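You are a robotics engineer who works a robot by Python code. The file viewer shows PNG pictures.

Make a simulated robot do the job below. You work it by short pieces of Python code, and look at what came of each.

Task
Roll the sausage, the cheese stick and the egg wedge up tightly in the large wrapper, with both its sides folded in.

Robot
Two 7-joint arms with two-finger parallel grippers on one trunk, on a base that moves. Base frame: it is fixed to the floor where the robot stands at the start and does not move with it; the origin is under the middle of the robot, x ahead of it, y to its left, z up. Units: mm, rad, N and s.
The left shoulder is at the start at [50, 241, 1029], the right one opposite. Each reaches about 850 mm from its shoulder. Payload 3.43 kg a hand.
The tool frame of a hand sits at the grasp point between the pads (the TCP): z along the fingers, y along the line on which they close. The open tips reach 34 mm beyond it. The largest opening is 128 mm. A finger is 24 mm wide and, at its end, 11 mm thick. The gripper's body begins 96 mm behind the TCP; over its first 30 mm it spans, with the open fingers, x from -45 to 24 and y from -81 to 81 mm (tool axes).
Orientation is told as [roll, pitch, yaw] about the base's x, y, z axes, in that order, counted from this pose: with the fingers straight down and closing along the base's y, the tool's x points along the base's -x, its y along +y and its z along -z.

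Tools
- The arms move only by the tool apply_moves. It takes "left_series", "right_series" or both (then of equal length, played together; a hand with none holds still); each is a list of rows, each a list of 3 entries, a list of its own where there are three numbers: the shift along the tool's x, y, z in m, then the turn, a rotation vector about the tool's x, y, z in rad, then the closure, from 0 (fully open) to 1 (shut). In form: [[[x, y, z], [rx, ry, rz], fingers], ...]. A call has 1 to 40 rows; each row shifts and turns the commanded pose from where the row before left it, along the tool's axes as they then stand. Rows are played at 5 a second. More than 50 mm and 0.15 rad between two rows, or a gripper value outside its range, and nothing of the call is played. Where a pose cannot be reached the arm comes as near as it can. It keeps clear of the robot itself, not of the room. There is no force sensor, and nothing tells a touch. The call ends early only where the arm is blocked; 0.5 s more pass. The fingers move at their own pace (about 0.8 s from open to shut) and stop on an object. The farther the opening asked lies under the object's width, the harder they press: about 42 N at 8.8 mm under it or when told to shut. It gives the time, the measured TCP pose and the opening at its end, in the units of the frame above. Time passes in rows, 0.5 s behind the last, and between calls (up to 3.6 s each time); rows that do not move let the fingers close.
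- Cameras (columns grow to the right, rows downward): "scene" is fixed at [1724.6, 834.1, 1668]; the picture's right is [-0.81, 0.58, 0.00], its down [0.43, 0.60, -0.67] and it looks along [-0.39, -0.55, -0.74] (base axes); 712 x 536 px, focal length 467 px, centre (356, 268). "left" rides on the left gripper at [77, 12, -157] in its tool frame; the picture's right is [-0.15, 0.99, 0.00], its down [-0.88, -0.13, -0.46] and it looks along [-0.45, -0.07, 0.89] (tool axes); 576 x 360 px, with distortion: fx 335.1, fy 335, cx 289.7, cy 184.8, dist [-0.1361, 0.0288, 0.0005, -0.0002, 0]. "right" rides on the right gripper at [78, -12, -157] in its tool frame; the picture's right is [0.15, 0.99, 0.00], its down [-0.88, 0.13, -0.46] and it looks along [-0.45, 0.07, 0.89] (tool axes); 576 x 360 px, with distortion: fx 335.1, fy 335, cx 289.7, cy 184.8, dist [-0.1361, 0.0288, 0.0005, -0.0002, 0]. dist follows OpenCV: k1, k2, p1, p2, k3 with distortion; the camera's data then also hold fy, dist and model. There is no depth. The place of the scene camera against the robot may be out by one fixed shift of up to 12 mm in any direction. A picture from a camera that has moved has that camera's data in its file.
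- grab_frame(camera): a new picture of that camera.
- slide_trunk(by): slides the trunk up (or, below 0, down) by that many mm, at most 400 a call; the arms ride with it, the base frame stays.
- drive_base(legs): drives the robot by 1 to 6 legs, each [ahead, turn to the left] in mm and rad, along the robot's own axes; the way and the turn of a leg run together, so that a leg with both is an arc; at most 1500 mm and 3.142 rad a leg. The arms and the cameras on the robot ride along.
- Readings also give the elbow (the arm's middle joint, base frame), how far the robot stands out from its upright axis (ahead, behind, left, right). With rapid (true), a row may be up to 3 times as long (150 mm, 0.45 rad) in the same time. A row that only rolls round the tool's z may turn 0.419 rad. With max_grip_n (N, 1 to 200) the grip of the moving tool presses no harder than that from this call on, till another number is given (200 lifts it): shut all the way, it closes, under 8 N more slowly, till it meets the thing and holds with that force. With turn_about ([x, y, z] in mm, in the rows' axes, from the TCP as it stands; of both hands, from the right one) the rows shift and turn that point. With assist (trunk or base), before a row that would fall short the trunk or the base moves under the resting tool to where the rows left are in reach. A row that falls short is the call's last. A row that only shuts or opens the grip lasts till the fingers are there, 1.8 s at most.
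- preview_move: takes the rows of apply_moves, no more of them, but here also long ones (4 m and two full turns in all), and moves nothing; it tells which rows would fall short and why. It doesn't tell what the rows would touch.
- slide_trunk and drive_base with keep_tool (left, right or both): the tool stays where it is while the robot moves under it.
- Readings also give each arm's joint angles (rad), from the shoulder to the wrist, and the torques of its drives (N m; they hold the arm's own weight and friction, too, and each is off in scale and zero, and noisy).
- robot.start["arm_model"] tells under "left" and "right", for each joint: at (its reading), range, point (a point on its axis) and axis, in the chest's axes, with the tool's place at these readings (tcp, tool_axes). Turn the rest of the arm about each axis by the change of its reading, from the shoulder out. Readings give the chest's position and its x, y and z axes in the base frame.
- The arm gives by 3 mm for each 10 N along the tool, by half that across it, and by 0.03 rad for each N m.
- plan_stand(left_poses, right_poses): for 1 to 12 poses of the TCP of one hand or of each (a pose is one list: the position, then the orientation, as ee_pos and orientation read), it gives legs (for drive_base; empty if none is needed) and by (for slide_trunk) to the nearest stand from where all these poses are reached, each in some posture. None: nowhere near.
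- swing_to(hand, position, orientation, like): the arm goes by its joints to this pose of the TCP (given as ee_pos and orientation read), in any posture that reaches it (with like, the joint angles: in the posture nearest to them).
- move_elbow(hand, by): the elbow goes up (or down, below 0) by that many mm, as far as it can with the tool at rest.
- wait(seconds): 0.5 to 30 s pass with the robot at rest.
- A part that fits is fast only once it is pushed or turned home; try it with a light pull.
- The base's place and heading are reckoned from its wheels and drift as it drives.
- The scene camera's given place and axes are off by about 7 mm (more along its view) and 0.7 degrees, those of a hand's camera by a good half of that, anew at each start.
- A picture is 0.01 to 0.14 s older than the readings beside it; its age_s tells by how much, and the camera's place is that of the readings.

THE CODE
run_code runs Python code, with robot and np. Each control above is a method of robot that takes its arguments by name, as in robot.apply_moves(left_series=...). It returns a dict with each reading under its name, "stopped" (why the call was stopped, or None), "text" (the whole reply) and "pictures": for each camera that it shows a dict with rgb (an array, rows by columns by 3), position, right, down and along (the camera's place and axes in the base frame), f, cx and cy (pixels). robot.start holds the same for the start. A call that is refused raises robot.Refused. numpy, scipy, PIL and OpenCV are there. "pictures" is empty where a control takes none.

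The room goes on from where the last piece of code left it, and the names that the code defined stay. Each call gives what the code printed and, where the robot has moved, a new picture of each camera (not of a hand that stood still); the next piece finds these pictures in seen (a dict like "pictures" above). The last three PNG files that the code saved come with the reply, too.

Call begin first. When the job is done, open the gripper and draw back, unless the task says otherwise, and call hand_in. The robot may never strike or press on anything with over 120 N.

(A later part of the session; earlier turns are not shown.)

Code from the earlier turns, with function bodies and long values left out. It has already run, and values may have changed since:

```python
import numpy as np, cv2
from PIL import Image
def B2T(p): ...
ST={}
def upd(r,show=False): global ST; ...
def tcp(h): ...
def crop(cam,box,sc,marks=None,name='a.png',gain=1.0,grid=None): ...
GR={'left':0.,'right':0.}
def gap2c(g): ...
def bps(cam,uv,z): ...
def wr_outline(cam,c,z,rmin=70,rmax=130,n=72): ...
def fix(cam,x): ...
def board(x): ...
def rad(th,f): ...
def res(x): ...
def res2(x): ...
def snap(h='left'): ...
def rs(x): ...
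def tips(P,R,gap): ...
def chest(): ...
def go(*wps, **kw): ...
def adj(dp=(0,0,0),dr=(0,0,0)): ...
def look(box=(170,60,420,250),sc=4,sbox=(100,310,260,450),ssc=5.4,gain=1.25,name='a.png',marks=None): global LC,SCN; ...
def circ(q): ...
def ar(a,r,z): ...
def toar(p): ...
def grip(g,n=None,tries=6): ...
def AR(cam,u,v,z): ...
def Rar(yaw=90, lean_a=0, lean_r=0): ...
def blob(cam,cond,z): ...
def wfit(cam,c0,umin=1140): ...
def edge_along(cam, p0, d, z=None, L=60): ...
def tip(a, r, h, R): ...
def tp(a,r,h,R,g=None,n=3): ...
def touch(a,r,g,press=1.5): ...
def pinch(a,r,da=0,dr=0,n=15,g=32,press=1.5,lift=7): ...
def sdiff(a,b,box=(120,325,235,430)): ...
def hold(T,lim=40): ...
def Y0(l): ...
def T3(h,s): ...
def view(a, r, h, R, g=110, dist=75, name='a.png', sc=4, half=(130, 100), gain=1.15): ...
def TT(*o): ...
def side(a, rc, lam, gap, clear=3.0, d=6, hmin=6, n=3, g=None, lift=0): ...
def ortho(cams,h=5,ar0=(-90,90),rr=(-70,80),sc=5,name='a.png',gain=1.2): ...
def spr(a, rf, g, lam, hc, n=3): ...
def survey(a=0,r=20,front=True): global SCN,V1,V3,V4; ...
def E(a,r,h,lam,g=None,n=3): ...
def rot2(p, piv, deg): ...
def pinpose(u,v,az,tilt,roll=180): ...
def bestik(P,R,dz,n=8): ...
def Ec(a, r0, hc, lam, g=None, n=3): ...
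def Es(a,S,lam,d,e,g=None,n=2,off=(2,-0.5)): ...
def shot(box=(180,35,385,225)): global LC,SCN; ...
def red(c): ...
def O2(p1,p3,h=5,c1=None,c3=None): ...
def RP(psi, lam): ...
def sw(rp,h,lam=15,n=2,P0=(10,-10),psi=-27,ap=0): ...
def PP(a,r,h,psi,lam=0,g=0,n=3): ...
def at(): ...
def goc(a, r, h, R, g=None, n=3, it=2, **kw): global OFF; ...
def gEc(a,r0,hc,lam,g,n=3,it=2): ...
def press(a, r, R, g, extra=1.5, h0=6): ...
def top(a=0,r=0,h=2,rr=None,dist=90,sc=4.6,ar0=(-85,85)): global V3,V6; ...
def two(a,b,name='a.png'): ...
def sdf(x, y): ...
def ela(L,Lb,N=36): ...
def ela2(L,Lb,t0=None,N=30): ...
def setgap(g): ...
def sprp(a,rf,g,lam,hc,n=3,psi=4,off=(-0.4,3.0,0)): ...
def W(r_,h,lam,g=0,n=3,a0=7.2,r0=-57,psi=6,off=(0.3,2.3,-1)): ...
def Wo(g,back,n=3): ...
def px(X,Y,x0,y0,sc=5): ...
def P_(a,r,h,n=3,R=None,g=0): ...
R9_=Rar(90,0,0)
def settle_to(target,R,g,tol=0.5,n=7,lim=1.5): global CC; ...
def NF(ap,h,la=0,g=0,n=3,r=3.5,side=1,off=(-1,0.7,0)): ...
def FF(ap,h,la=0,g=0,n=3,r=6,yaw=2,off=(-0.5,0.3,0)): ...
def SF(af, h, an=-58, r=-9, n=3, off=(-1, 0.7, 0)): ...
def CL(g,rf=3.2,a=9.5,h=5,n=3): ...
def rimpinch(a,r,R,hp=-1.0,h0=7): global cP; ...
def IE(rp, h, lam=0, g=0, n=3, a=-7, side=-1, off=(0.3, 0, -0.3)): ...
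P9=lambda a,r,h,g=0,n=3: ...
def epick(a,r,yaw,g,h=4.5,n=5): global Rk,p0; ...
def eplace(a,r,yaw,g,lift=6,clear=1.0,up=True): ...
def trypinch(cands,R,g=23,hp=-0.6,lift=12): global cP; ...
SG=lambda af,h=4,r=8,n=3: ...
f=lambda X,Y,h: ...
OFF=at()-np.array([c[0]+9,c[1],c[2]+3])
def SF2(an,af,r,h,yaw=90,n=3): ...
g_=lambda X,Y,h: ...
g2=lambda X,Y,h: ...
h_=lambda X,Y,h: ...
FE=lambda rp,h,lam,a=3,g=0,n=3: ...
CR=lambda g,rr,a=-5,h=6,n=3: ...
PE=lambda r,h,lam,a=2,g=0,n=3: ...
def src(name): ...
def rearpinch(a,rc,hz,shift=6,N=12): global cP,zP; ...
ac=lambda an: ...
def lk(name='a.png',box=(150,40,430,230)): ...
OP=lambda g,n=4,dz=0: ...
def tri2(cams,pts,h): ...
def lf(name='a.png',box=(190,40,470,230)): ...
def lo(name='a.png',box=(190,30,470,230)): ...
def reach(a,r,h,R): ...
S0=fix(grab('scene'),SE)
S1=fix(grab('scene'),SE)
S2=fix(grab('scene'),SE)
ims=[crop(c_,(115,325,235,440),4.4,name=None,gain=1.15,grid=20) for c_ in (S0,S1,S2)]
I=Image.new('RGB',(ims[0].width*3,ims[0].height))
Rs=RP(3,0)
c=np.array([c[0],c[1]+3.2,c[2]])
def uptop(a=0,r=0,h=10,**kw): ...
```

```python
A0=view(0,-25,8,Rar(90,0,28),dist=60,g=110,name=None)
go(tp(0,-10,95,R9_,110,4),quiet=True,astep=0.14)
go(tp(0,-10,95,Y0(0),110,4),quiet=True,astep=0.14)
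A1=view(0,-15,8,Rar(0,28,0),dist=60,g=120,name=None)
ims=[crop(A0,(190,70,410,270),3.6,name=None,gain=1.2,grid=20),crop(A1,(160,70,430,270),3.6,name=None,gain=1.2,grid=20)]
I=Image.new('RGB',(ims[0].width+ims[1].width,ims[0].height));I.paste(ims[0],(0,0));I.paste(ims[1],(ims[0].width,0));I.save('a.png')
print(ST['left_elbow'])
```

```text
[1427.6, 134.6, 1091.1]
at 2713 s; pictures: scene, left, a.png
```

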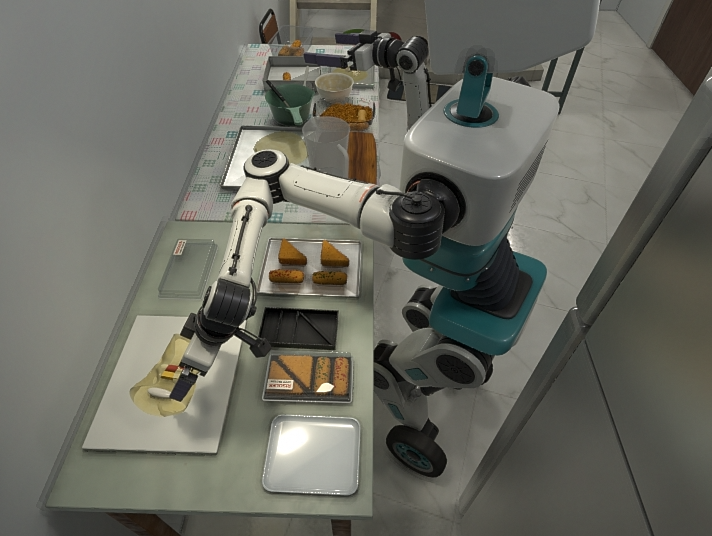

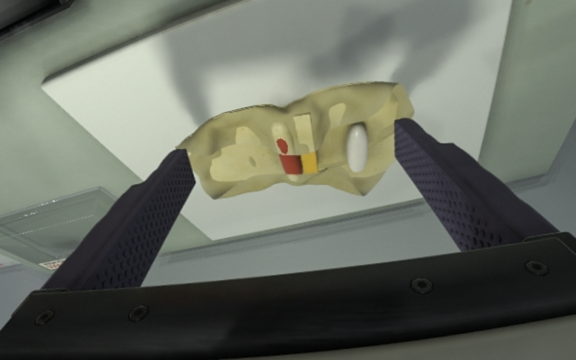

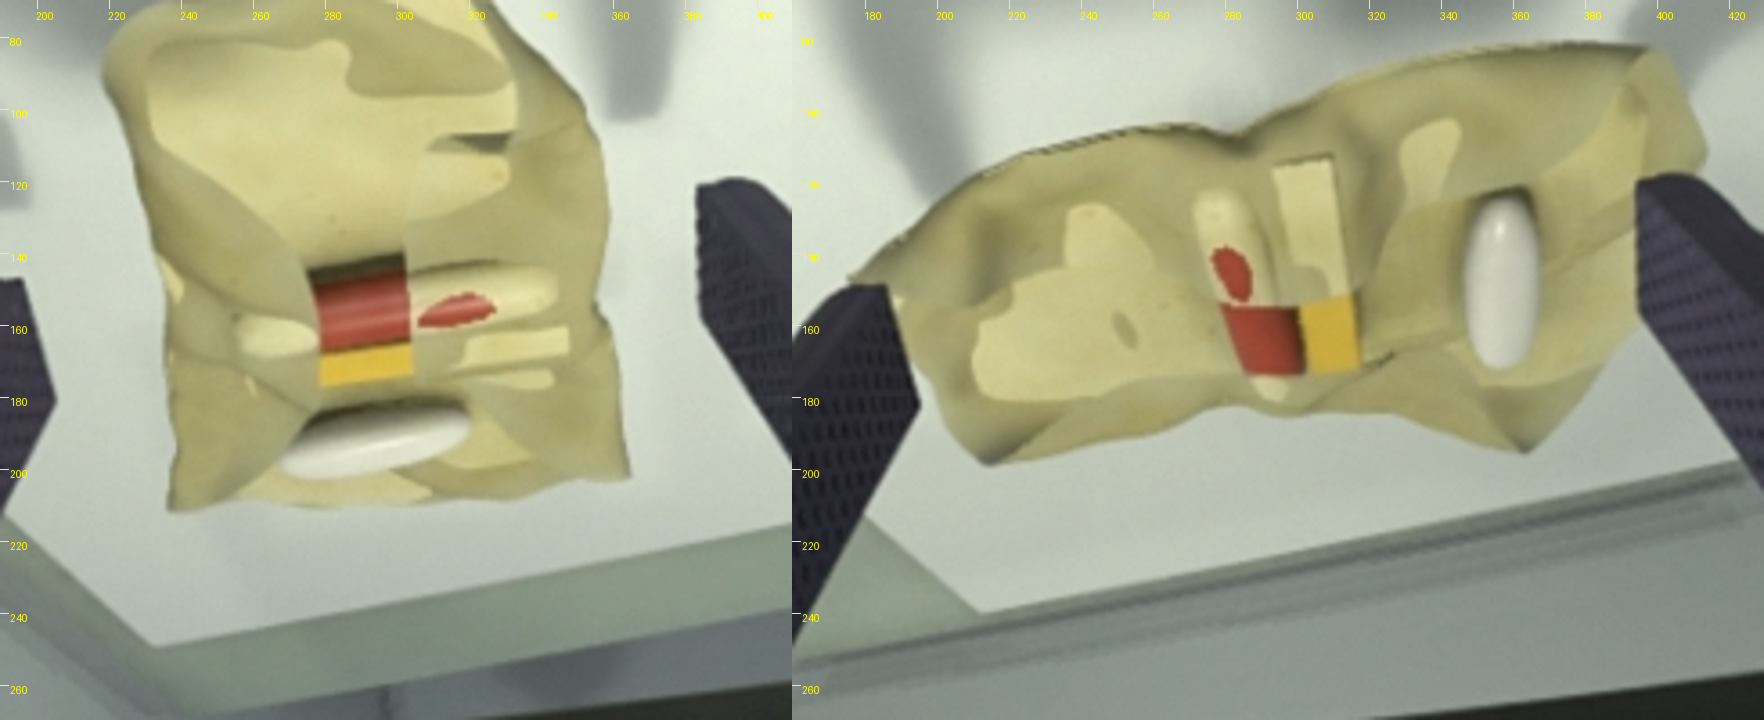

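```python
go(tp(8,0,80,Y0(0),100,5),quiet=True,astep=0.14)
setgap(104)
goc(8,-2,25,Y0(0),104,n=4,it=2)
goc(8,-2,6,Y0(0),104,n=4,it=2)
c=np.array([8,-2,6])-OFF;oz=OFF[2]
for hh in (2.5,0,-2.5):
    go(tp(c[0],c[1],hh-oz,Y0(0),104,2),quiet=True);print(hh,at())
look(box=(140,40,450,230),sc=3.2,sbox=(120,315,230,425),ssc=6.2,name='b.png')
go(tp(c[0],c[1],-2.5-oz,Y0(0),110,4),tp(c[0],c[1],-2.5-oz,Y0(0),116,4),quiet=True,max_grip_n=200);print(at(),ST['left_finger_gap'])
look(box=(140,40,450,230),sc=3.2,sbox=(120,315,230,425),ssc=6.2)
```

```text
gap set 104.3
at [ 6.6 -1.3 25.8] off [ 1.   0.9 -2.7] gap 104.3
at [ 9.7 -3.7  6.2] off [ 3.2 -0.3 -3.6] gap 104.3
2.5 [ 7.4 -0.3  2.2]
0 [ 7.  -0.4 -0.1]
-2.5 [ 7.1 -0.5 -0.2]
[ 7.  -0.1 -0.2] 114.1
at 2722 s; pictures: scene, left, b.png, a.png
```

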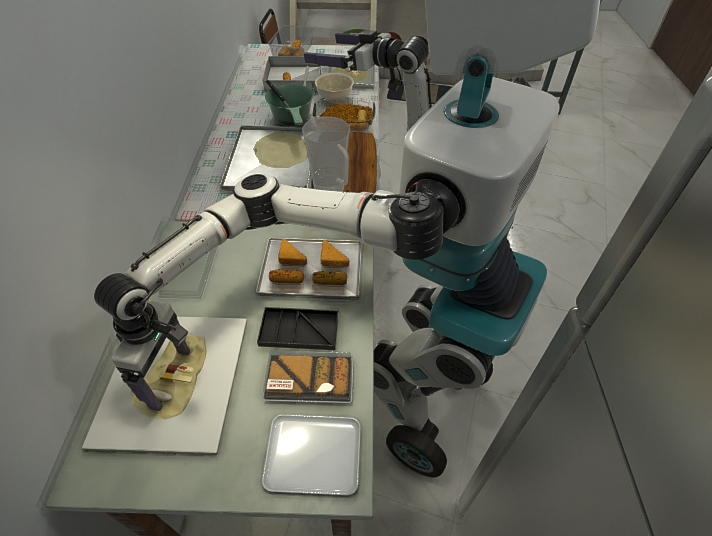

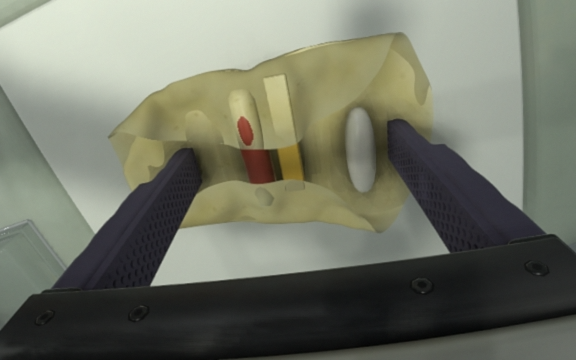

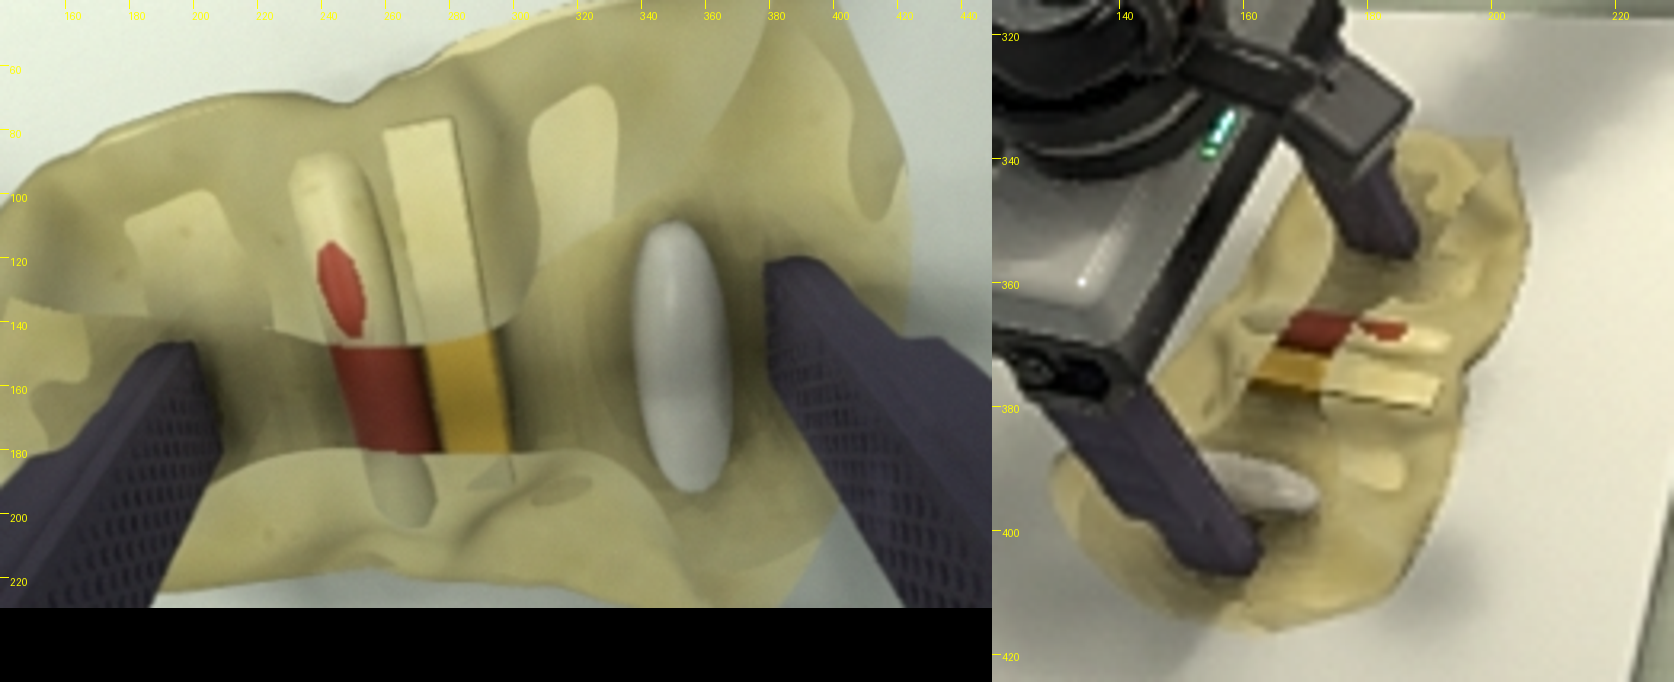

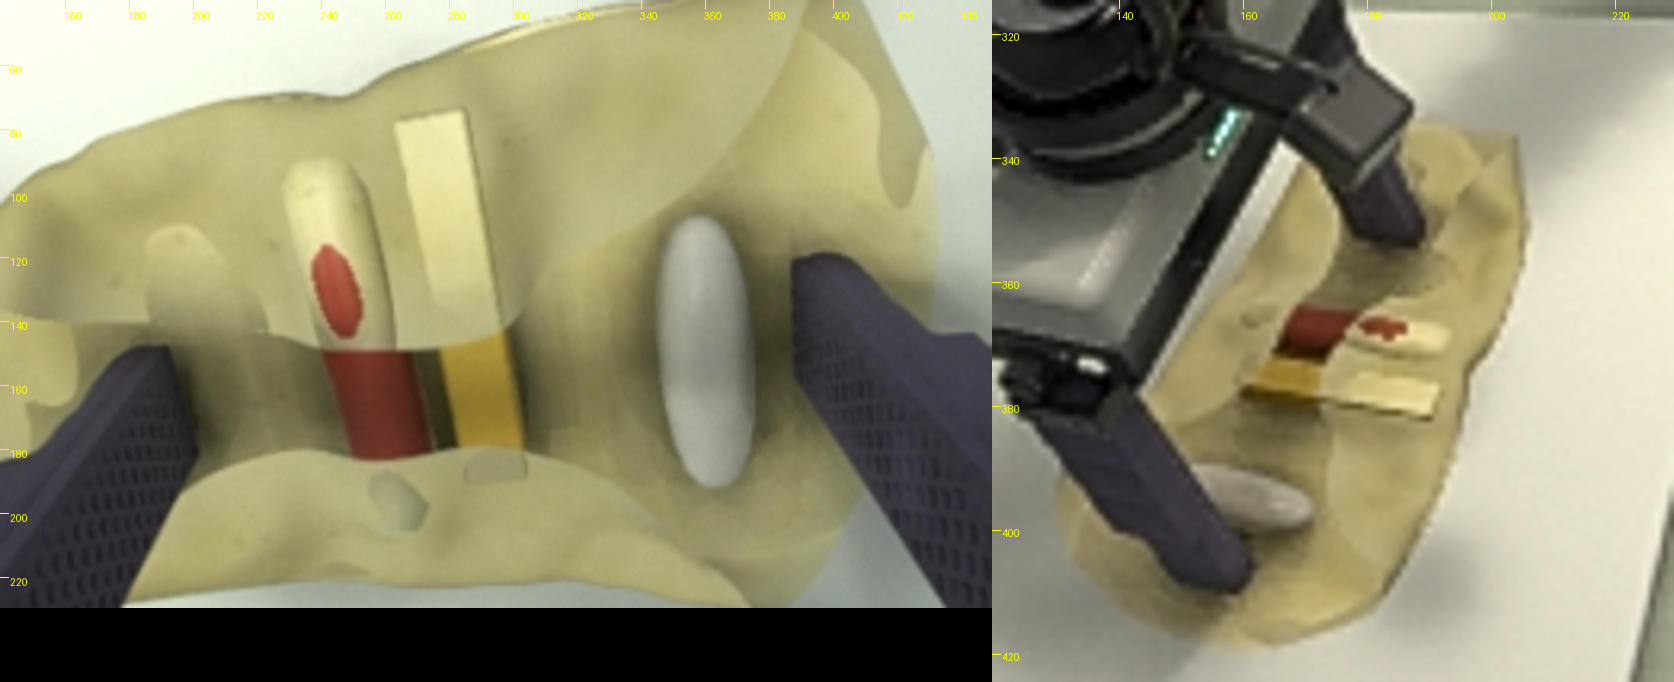

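```python
go(tp(c[0],c[1],-2.0-oz,Y0(0),119,4),quiet=True,max_grip_n=200);print(at(),ST['left_finger_gap'])
g_now=ST['left_finger_gap']
go(tp(c[0],c[1],2-oz,Y0(0),119,2),tp(c[0],c[1],40,Y0(0),119,4),quiet=True)
uptop(0,-12)
```

```text
[ 7.2 -0.3 -0.2] 117.7
at 2731 s; pictures: scene, left, a.png
```

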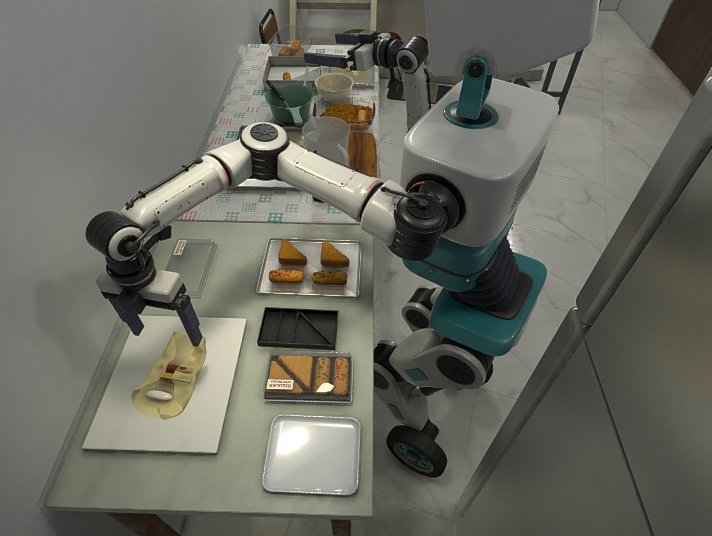

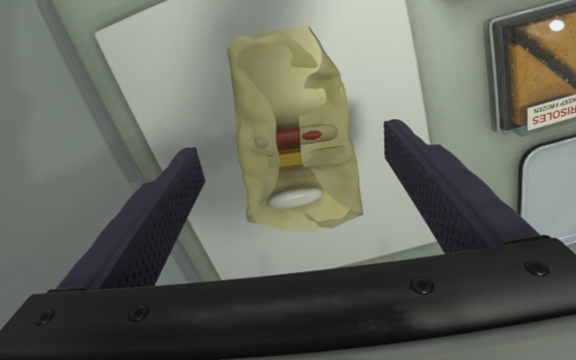

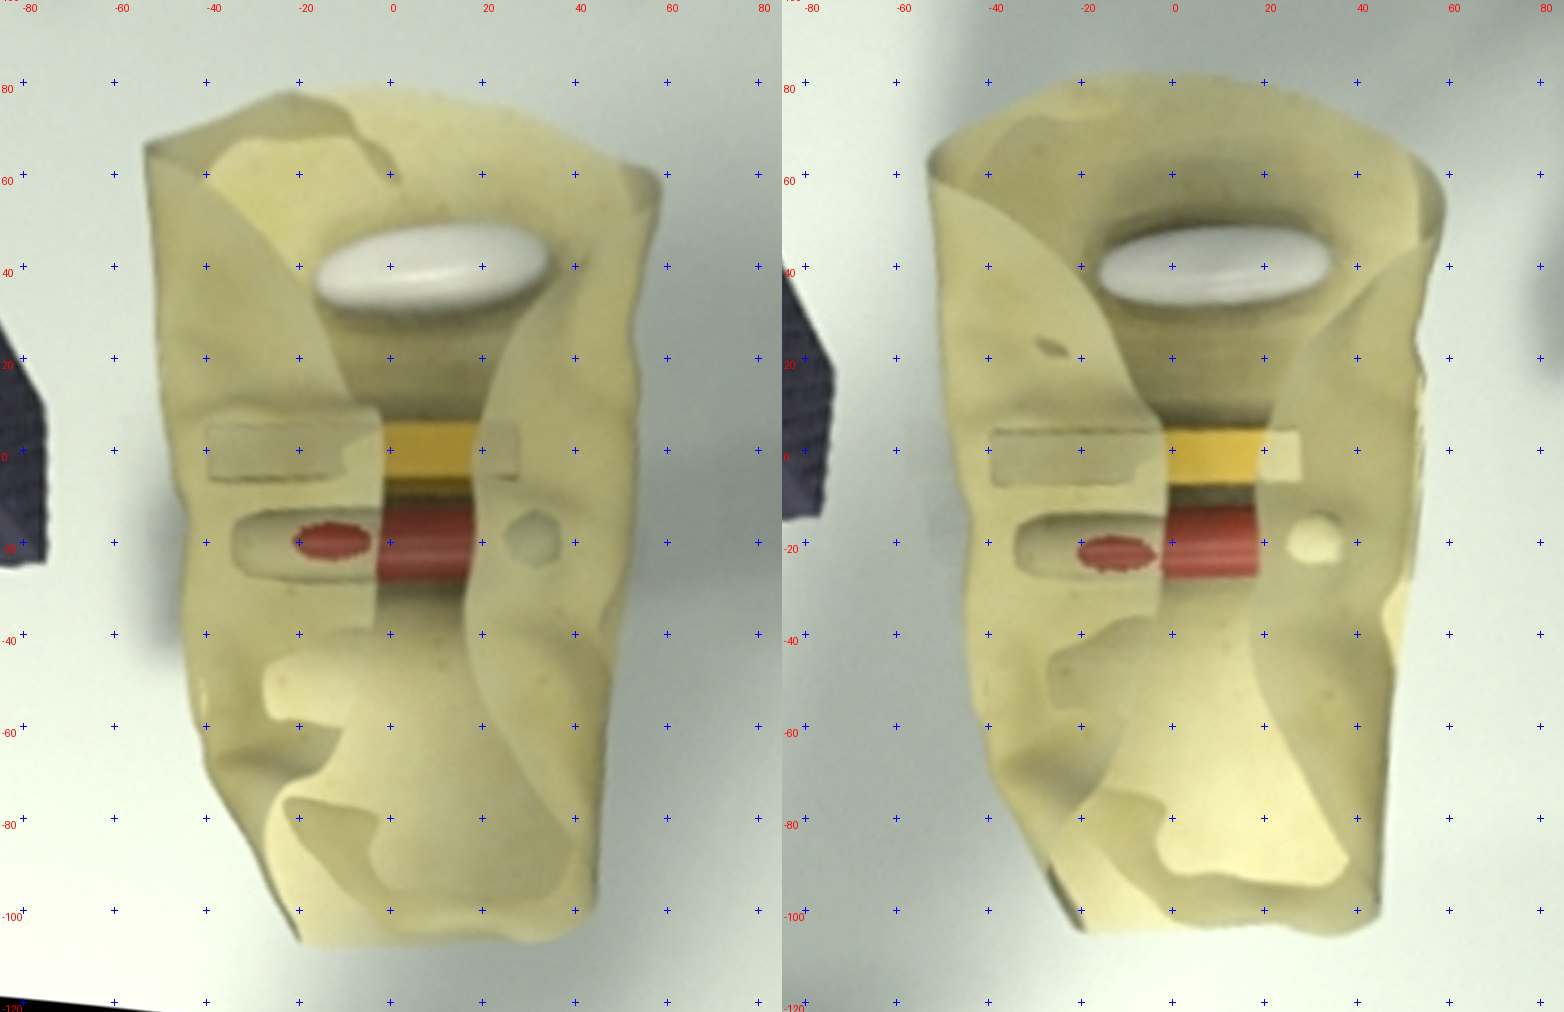

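```python
L=-4;Rl=Y0(L)
go(tp(2,36,95,R9_,40,3),quiet=True)
go(tp(2,36,95,Rl,35,6),quiet=True,astep=0.14)
setgap(35)
goc(2,36.5,25,Rl,35,n=4,it=2)
goc(2,36.5,8,Rl,35,n=4,it=2)
c0=np.array([2,36.5,8])-OFF;oz=OFF[2]
for hh in (4,1.5,-0.5):
    go(tp(c0[0],c0[1],hh-oz,Rl,35,2),quiet=True);print(hh,at())
c0[2]=-0.5-oz
look(box=(150,40,430,230),sc=3.5,sbox=(120,315,230,425),ssc=6.2,name='b.png')
OP=lambda g,n=4,g0=35: tp(c0[0],c0[1]-(g-g0)/2,c0[2]+(g-g0)/2*0.07,Rl,g,n)
go(OP(39),OP(43),OP(44.5),quiet=True,max_grip_n=200);print(at(),ST['left_finger_gap'])
look(box=(150,40,430,230),sc=3.5,sbox=(120,315,230,425),ssc=6.2)
```

```text
gap set 35.7
at [ 1.8 35.6 24.4] off [ 2.   0.1 -3.8] gap 35.7
at [ 1.1 34.9  7.5] off [ 1.5 -0.5 -5.1] gap 35.6
4 [ 1.9 36.5  4.8]
1.5 [ 2.1 37.3  3.4]
-0.5 [ 2.6 36.7  2.8]
[ 3.3 33.1  2.9] 43.7
at 2745 s; pictures: scene, left, b.png, a.png
```

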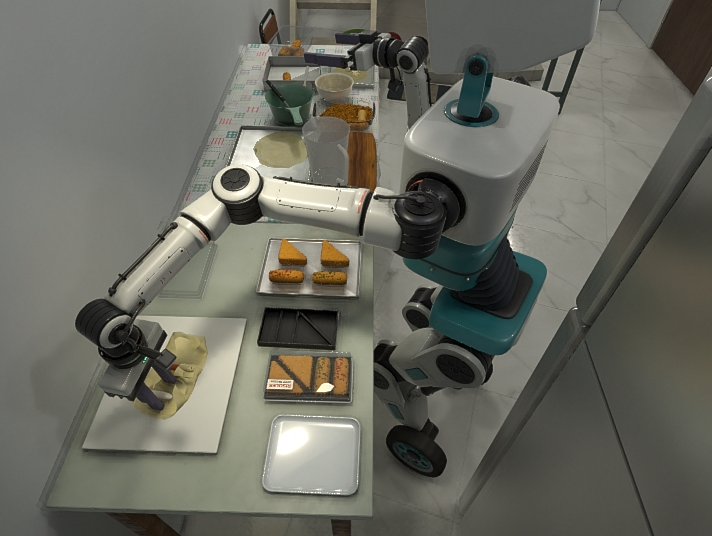

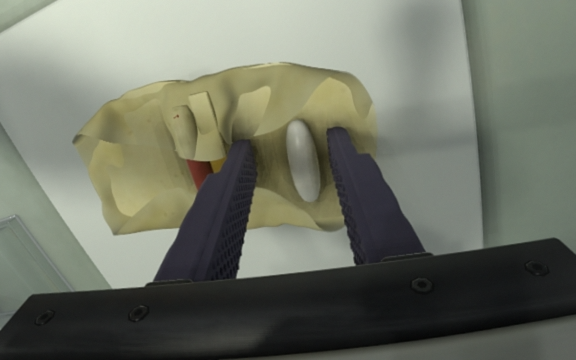

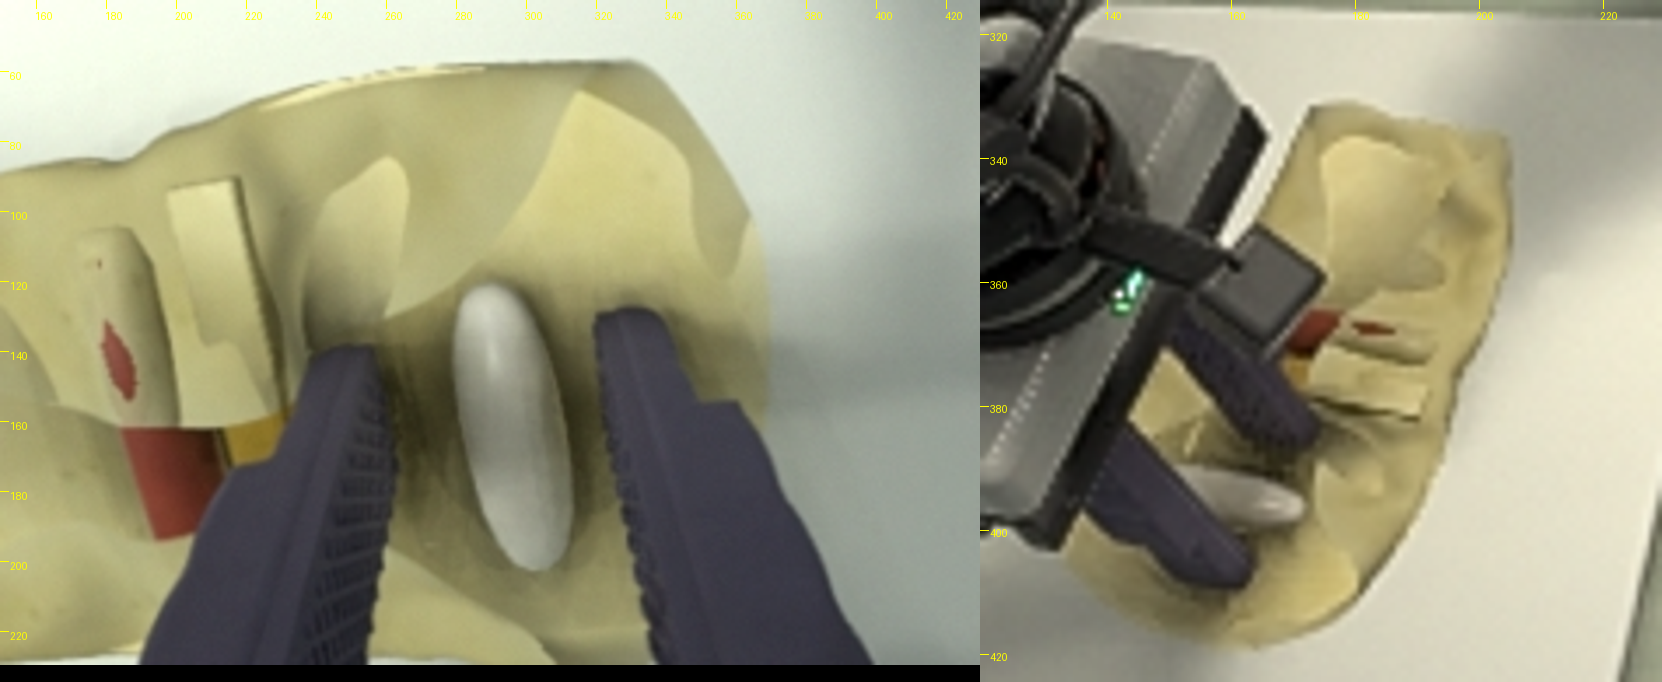

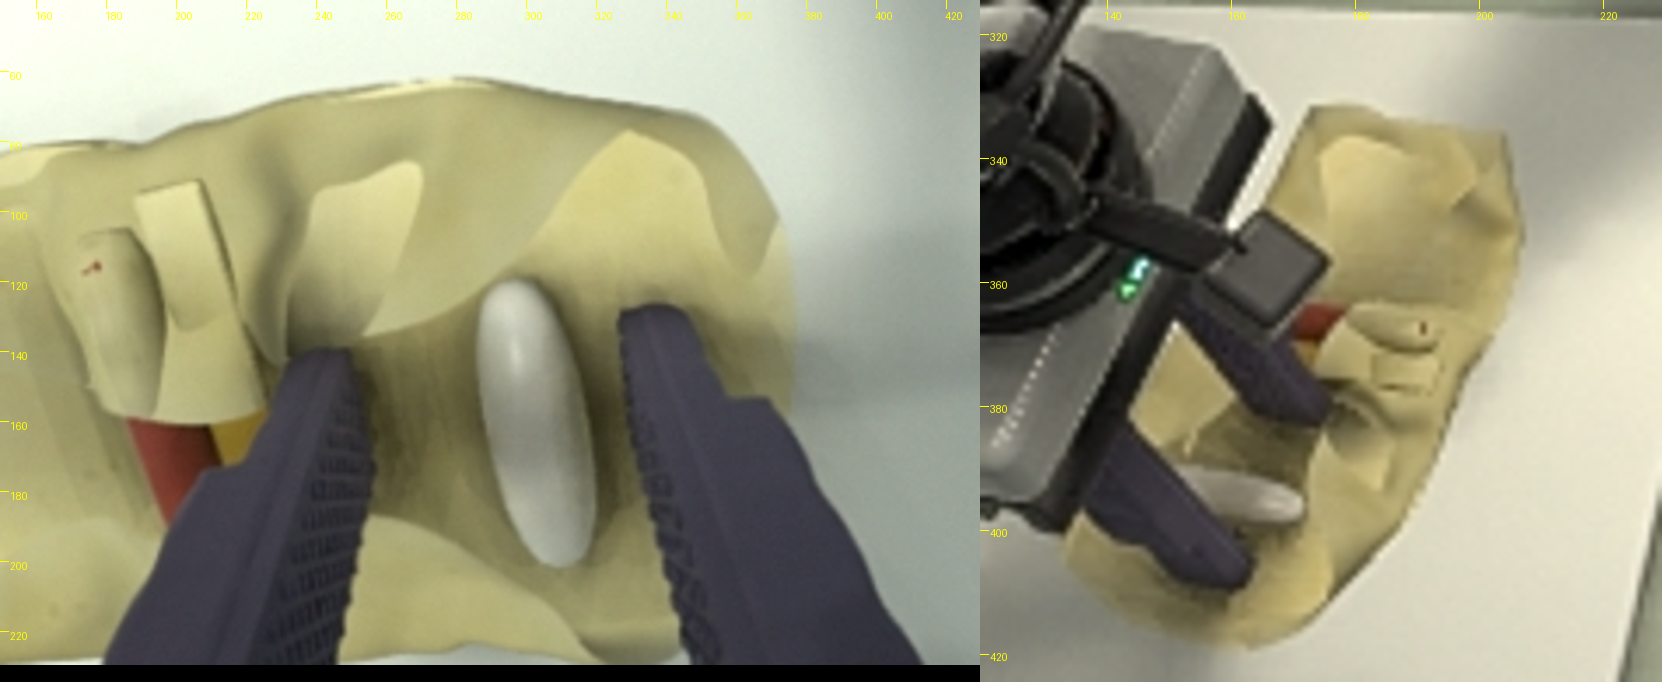

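```python
go(OP(40,3),quiet=True)
p=at()-OFF
go(tp(p[0],p[1]+0.5,12,Rl,40,4),tp(p[0],p[1],50,Rl,40,4),quiet=True)
uptop(0,-12)
```

```text
at 2754 s; pictures: scene, left, a.png
```

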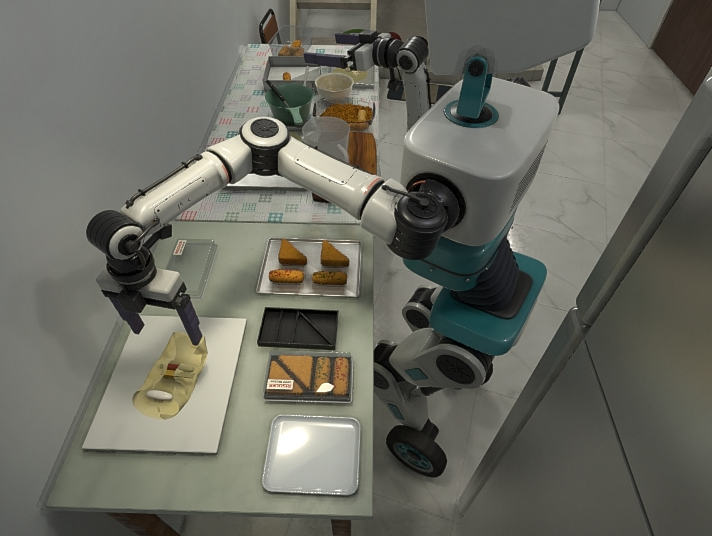

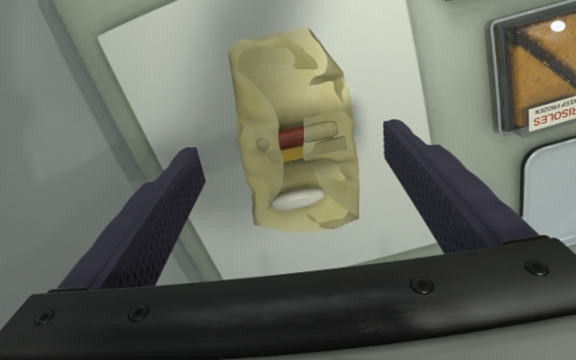

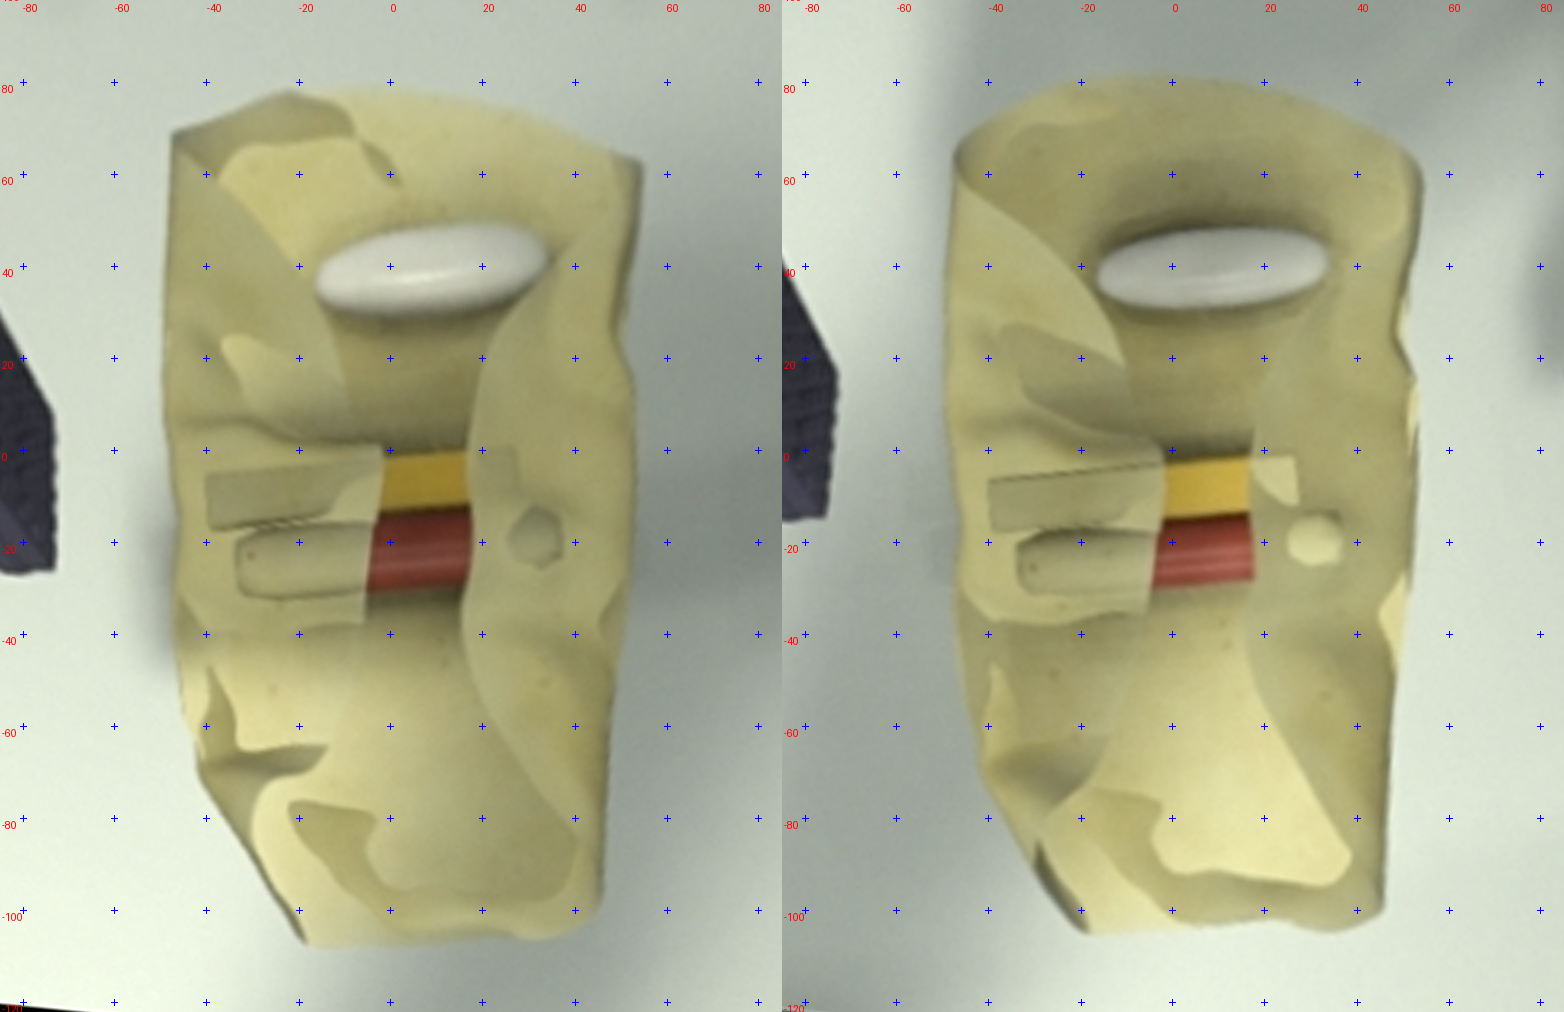

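```python
L=-4;Rl=RP(0,L)
go(tp(5,33,95,R9_,40,3),quiet=True)
go(tp(5,33,95,Rl,42,6),quiet=True,astep=0.14)
setgap(41)
goc(5,33,25,Rl,41,n=4,it=2)
goc(5,33,8,Rl,41,n=4,it=2)
c0=np.array([5,33,8])-OFF;oz=OFF[2]
for hh in (4,1.5,-0.5):
    go(tp(c0[0],c0[1],hh-oz,Rl,41,2),quiet=True);print(hh,at())
c0[2]=-0.5-oz
look(box=(150,40,430,230),sc=3.5,sbox=(120,315,230,425),ssc=6.2,name='b.png')
OP=lambda g,n=4,g0=41: tp(c0[0],c0[1]-(g-g0)/2,c0[2]+(g-g0)/2*0.07,Rl,g,n)
go(OP(45),OP(49),OP(52),quiet=True,max_grip_n=200);print(at(),ST['left_finger_gap'])
look(box=(150,40,430,230),sc=3.5,sbox=(120,315,230,425),ssc=6.2)
```

```text
gap set 41.7
at [ 5.4 32.7 25.8] off [ 2.  -0.7 -2.8] gap 41.7
at [ 4.1 33.   8.1] off [ 2.5  0.4 -3.2] gap 41.7
4 [ 5.6 32.9  3.1]
1.5 [ 3.7 32.9  2.9]
-0.5 [ 3.7 33.   2.7]
[ 3.9 28.2  3.1] 51.2
at 2777 s; pictures: scene, left, b.png, a.png
```

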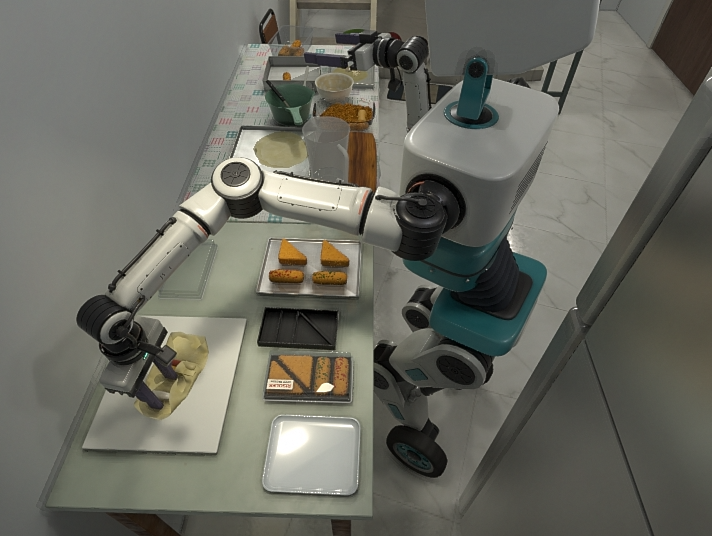

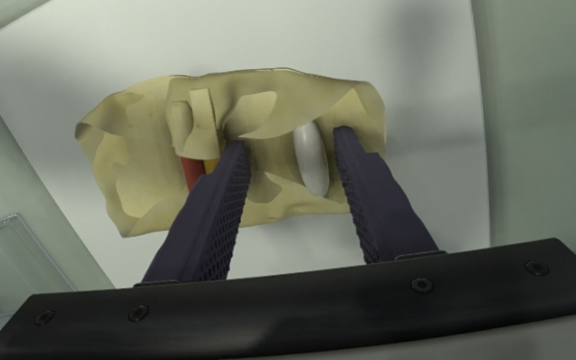

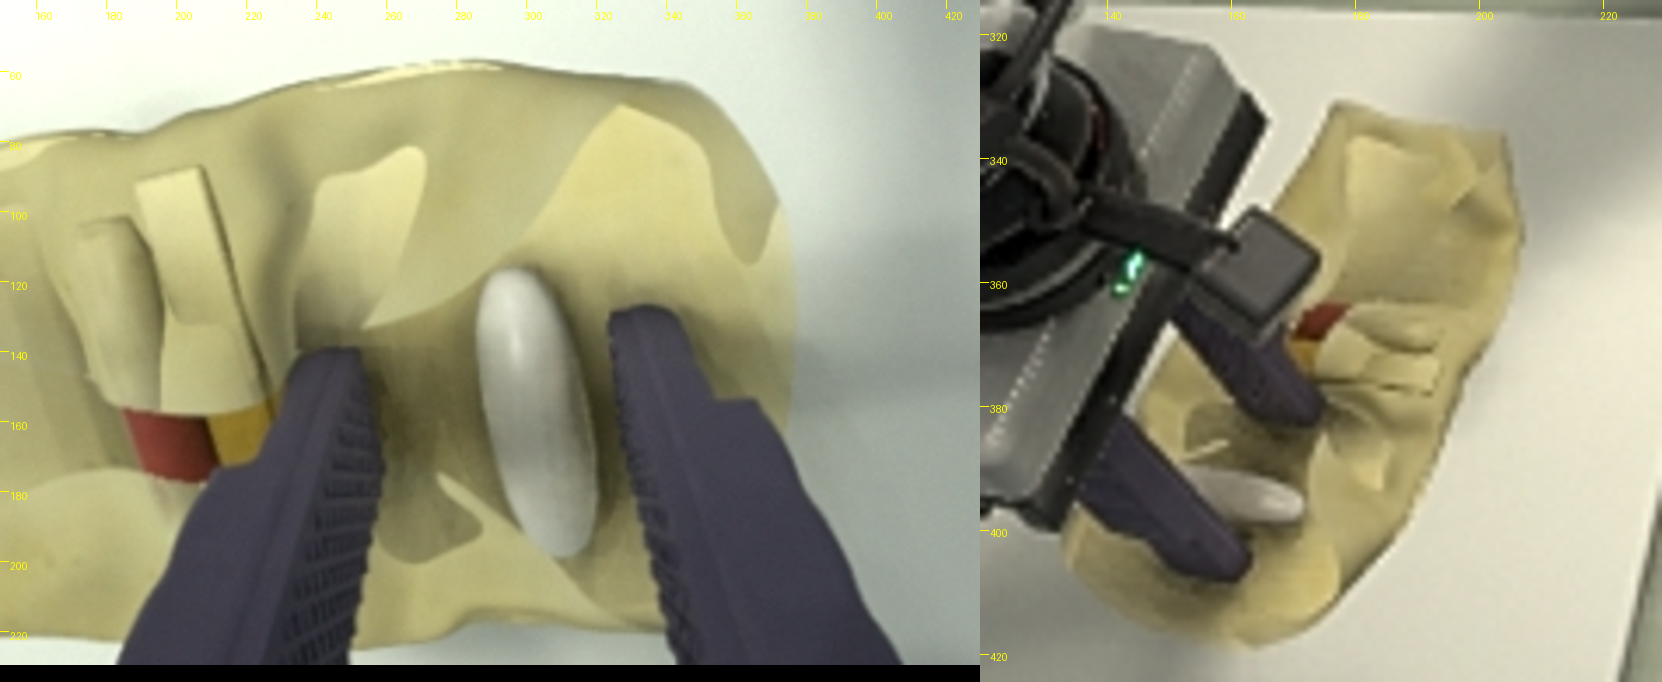

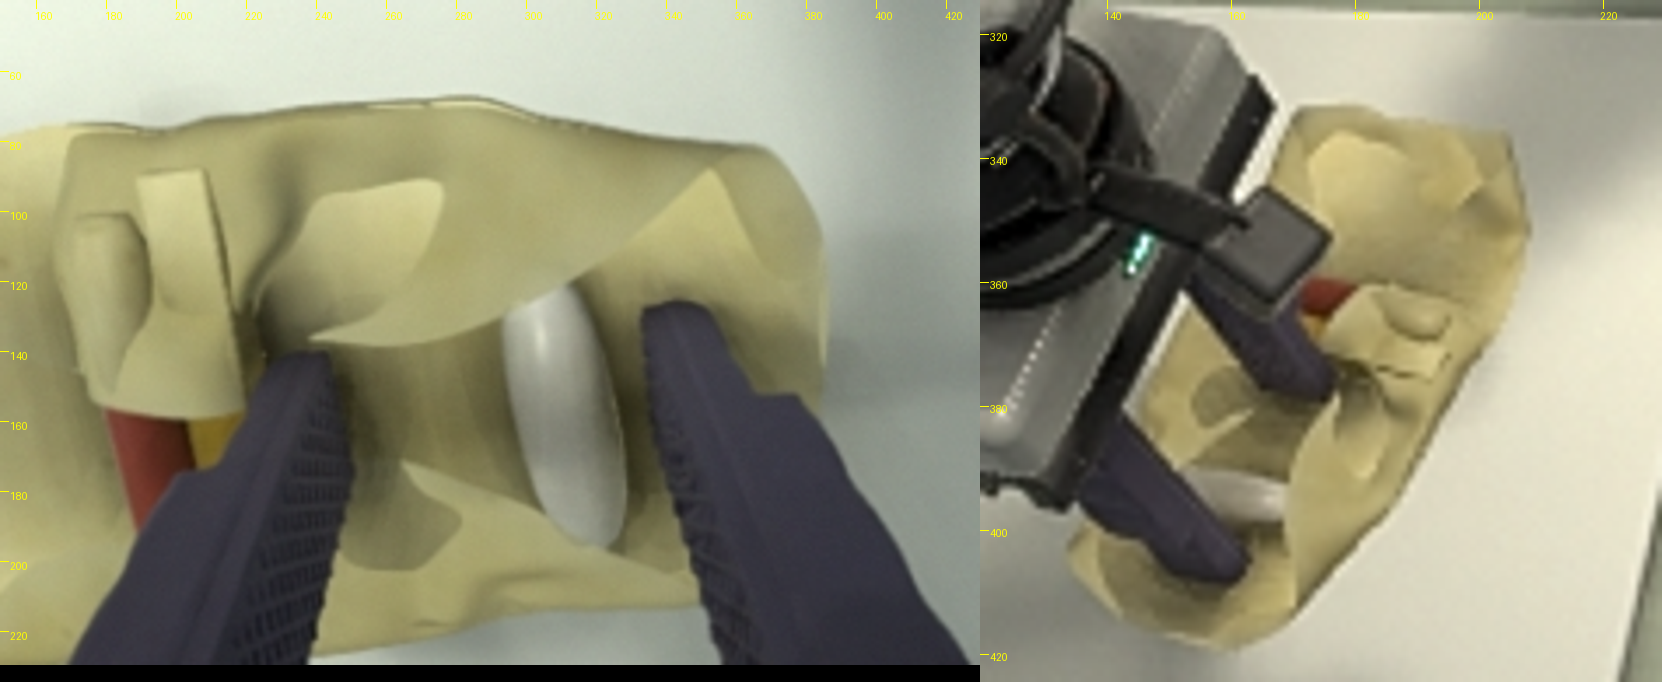

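```python
go(OP(49.5,2),quiet=True)
p=at()-OFF
go(tp(p[0],p[1],12,Rl,49,4),tp(p[0],p[1],50,Rl,49,4),quiet=True)
uptop(0,-12)
```

```text
at 2787 s; pictures: scene, left, a.png
```

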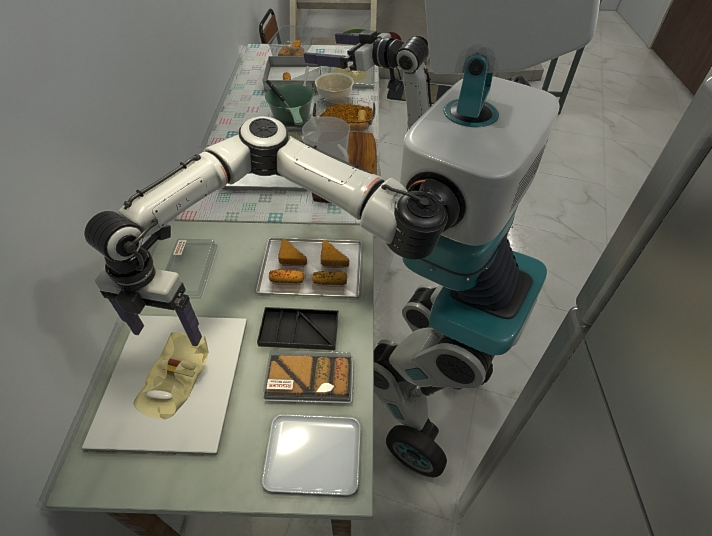

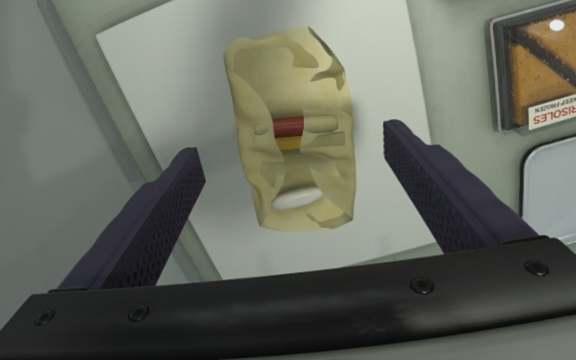

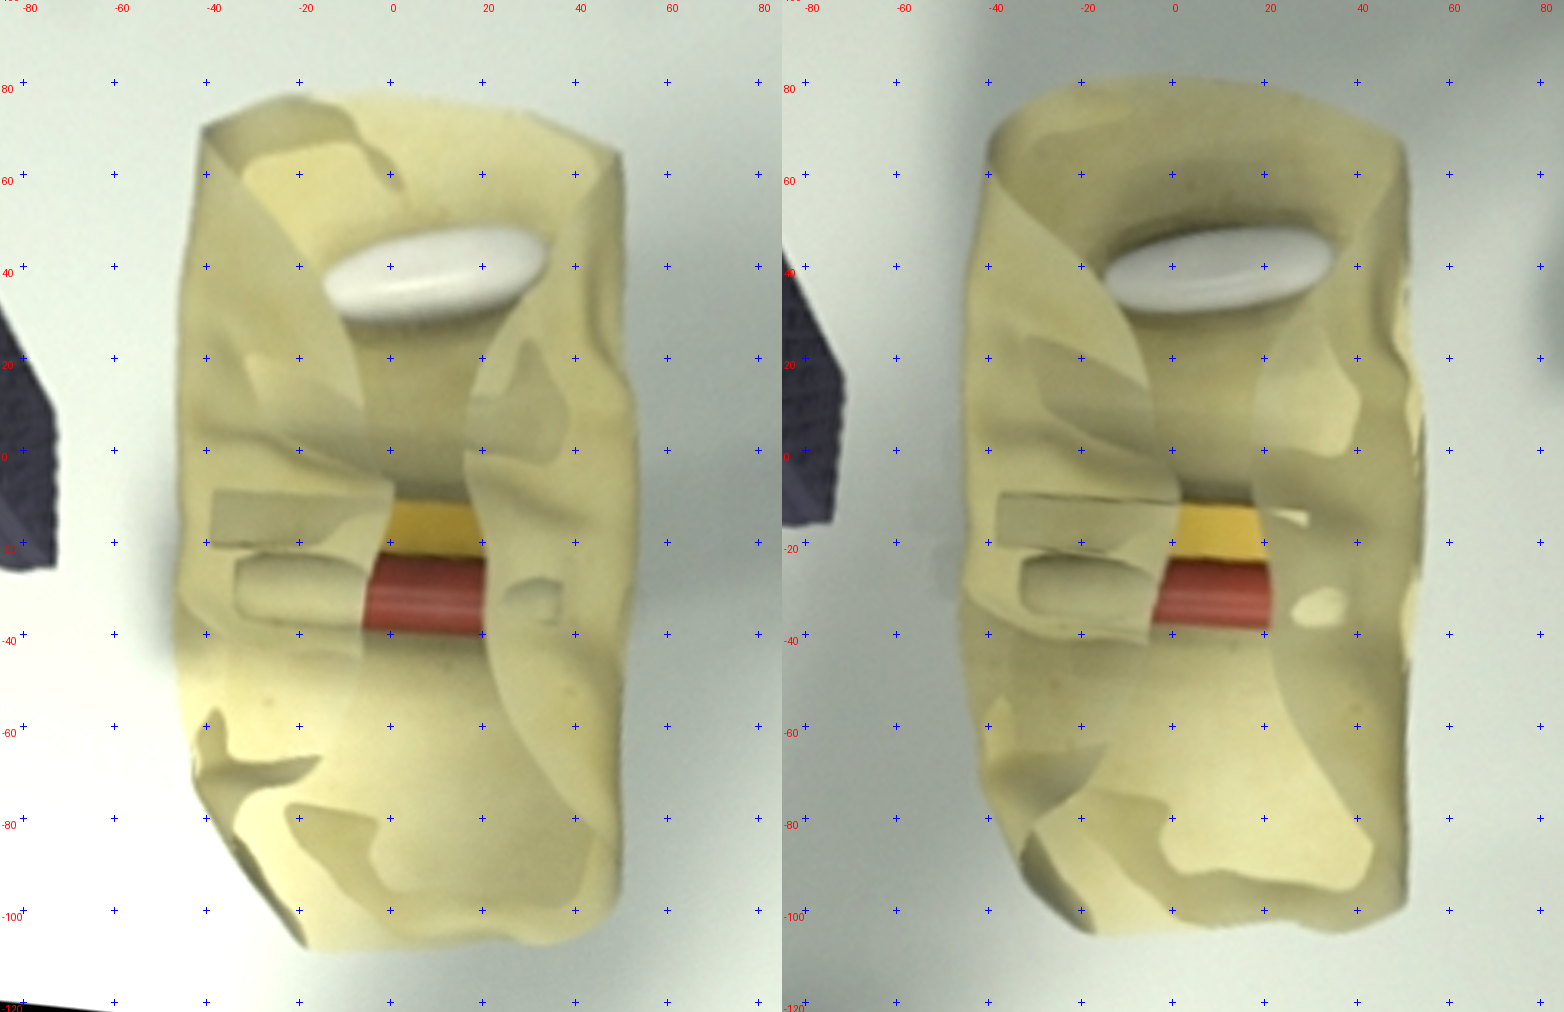

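```python
Re=RP(8,0)
go(tp(9,39,95,R9_,40,3),quiet=True)
go(tp(9,39,95,Re,27,6),quiet=True,astep=0.14)
setgap(26)
goc(9,39.3,25,Re,26,n=4,it=2)
goc(9,39.3,9,Re,26,n=4,it=1)
settle_to([9,39.3,4.5],Re,26,lim=2)
go(tp(*CC,Re,21,3),quiet=True)
grip(0,3.5,tries=12);pe=at();print(pe)
look(box=(170,40,450,230),sc=3.5,sbox=(120,315,230,425),ssc=6.2)
```

```text
gap set 25.7
at [ 8.9 37.3 26. ] off [ 2.6  0.  -2.6] gap 25.7
at [ 9.2 39.   9.5] off [ 2.8 -0.3 -2.1] gap 25.7
settled [ 8.3 38.3  4.8]
gap 16.3
[ 8.3 38.5  4.8]
at 2799 s; pictures: scene, left, a.png
```

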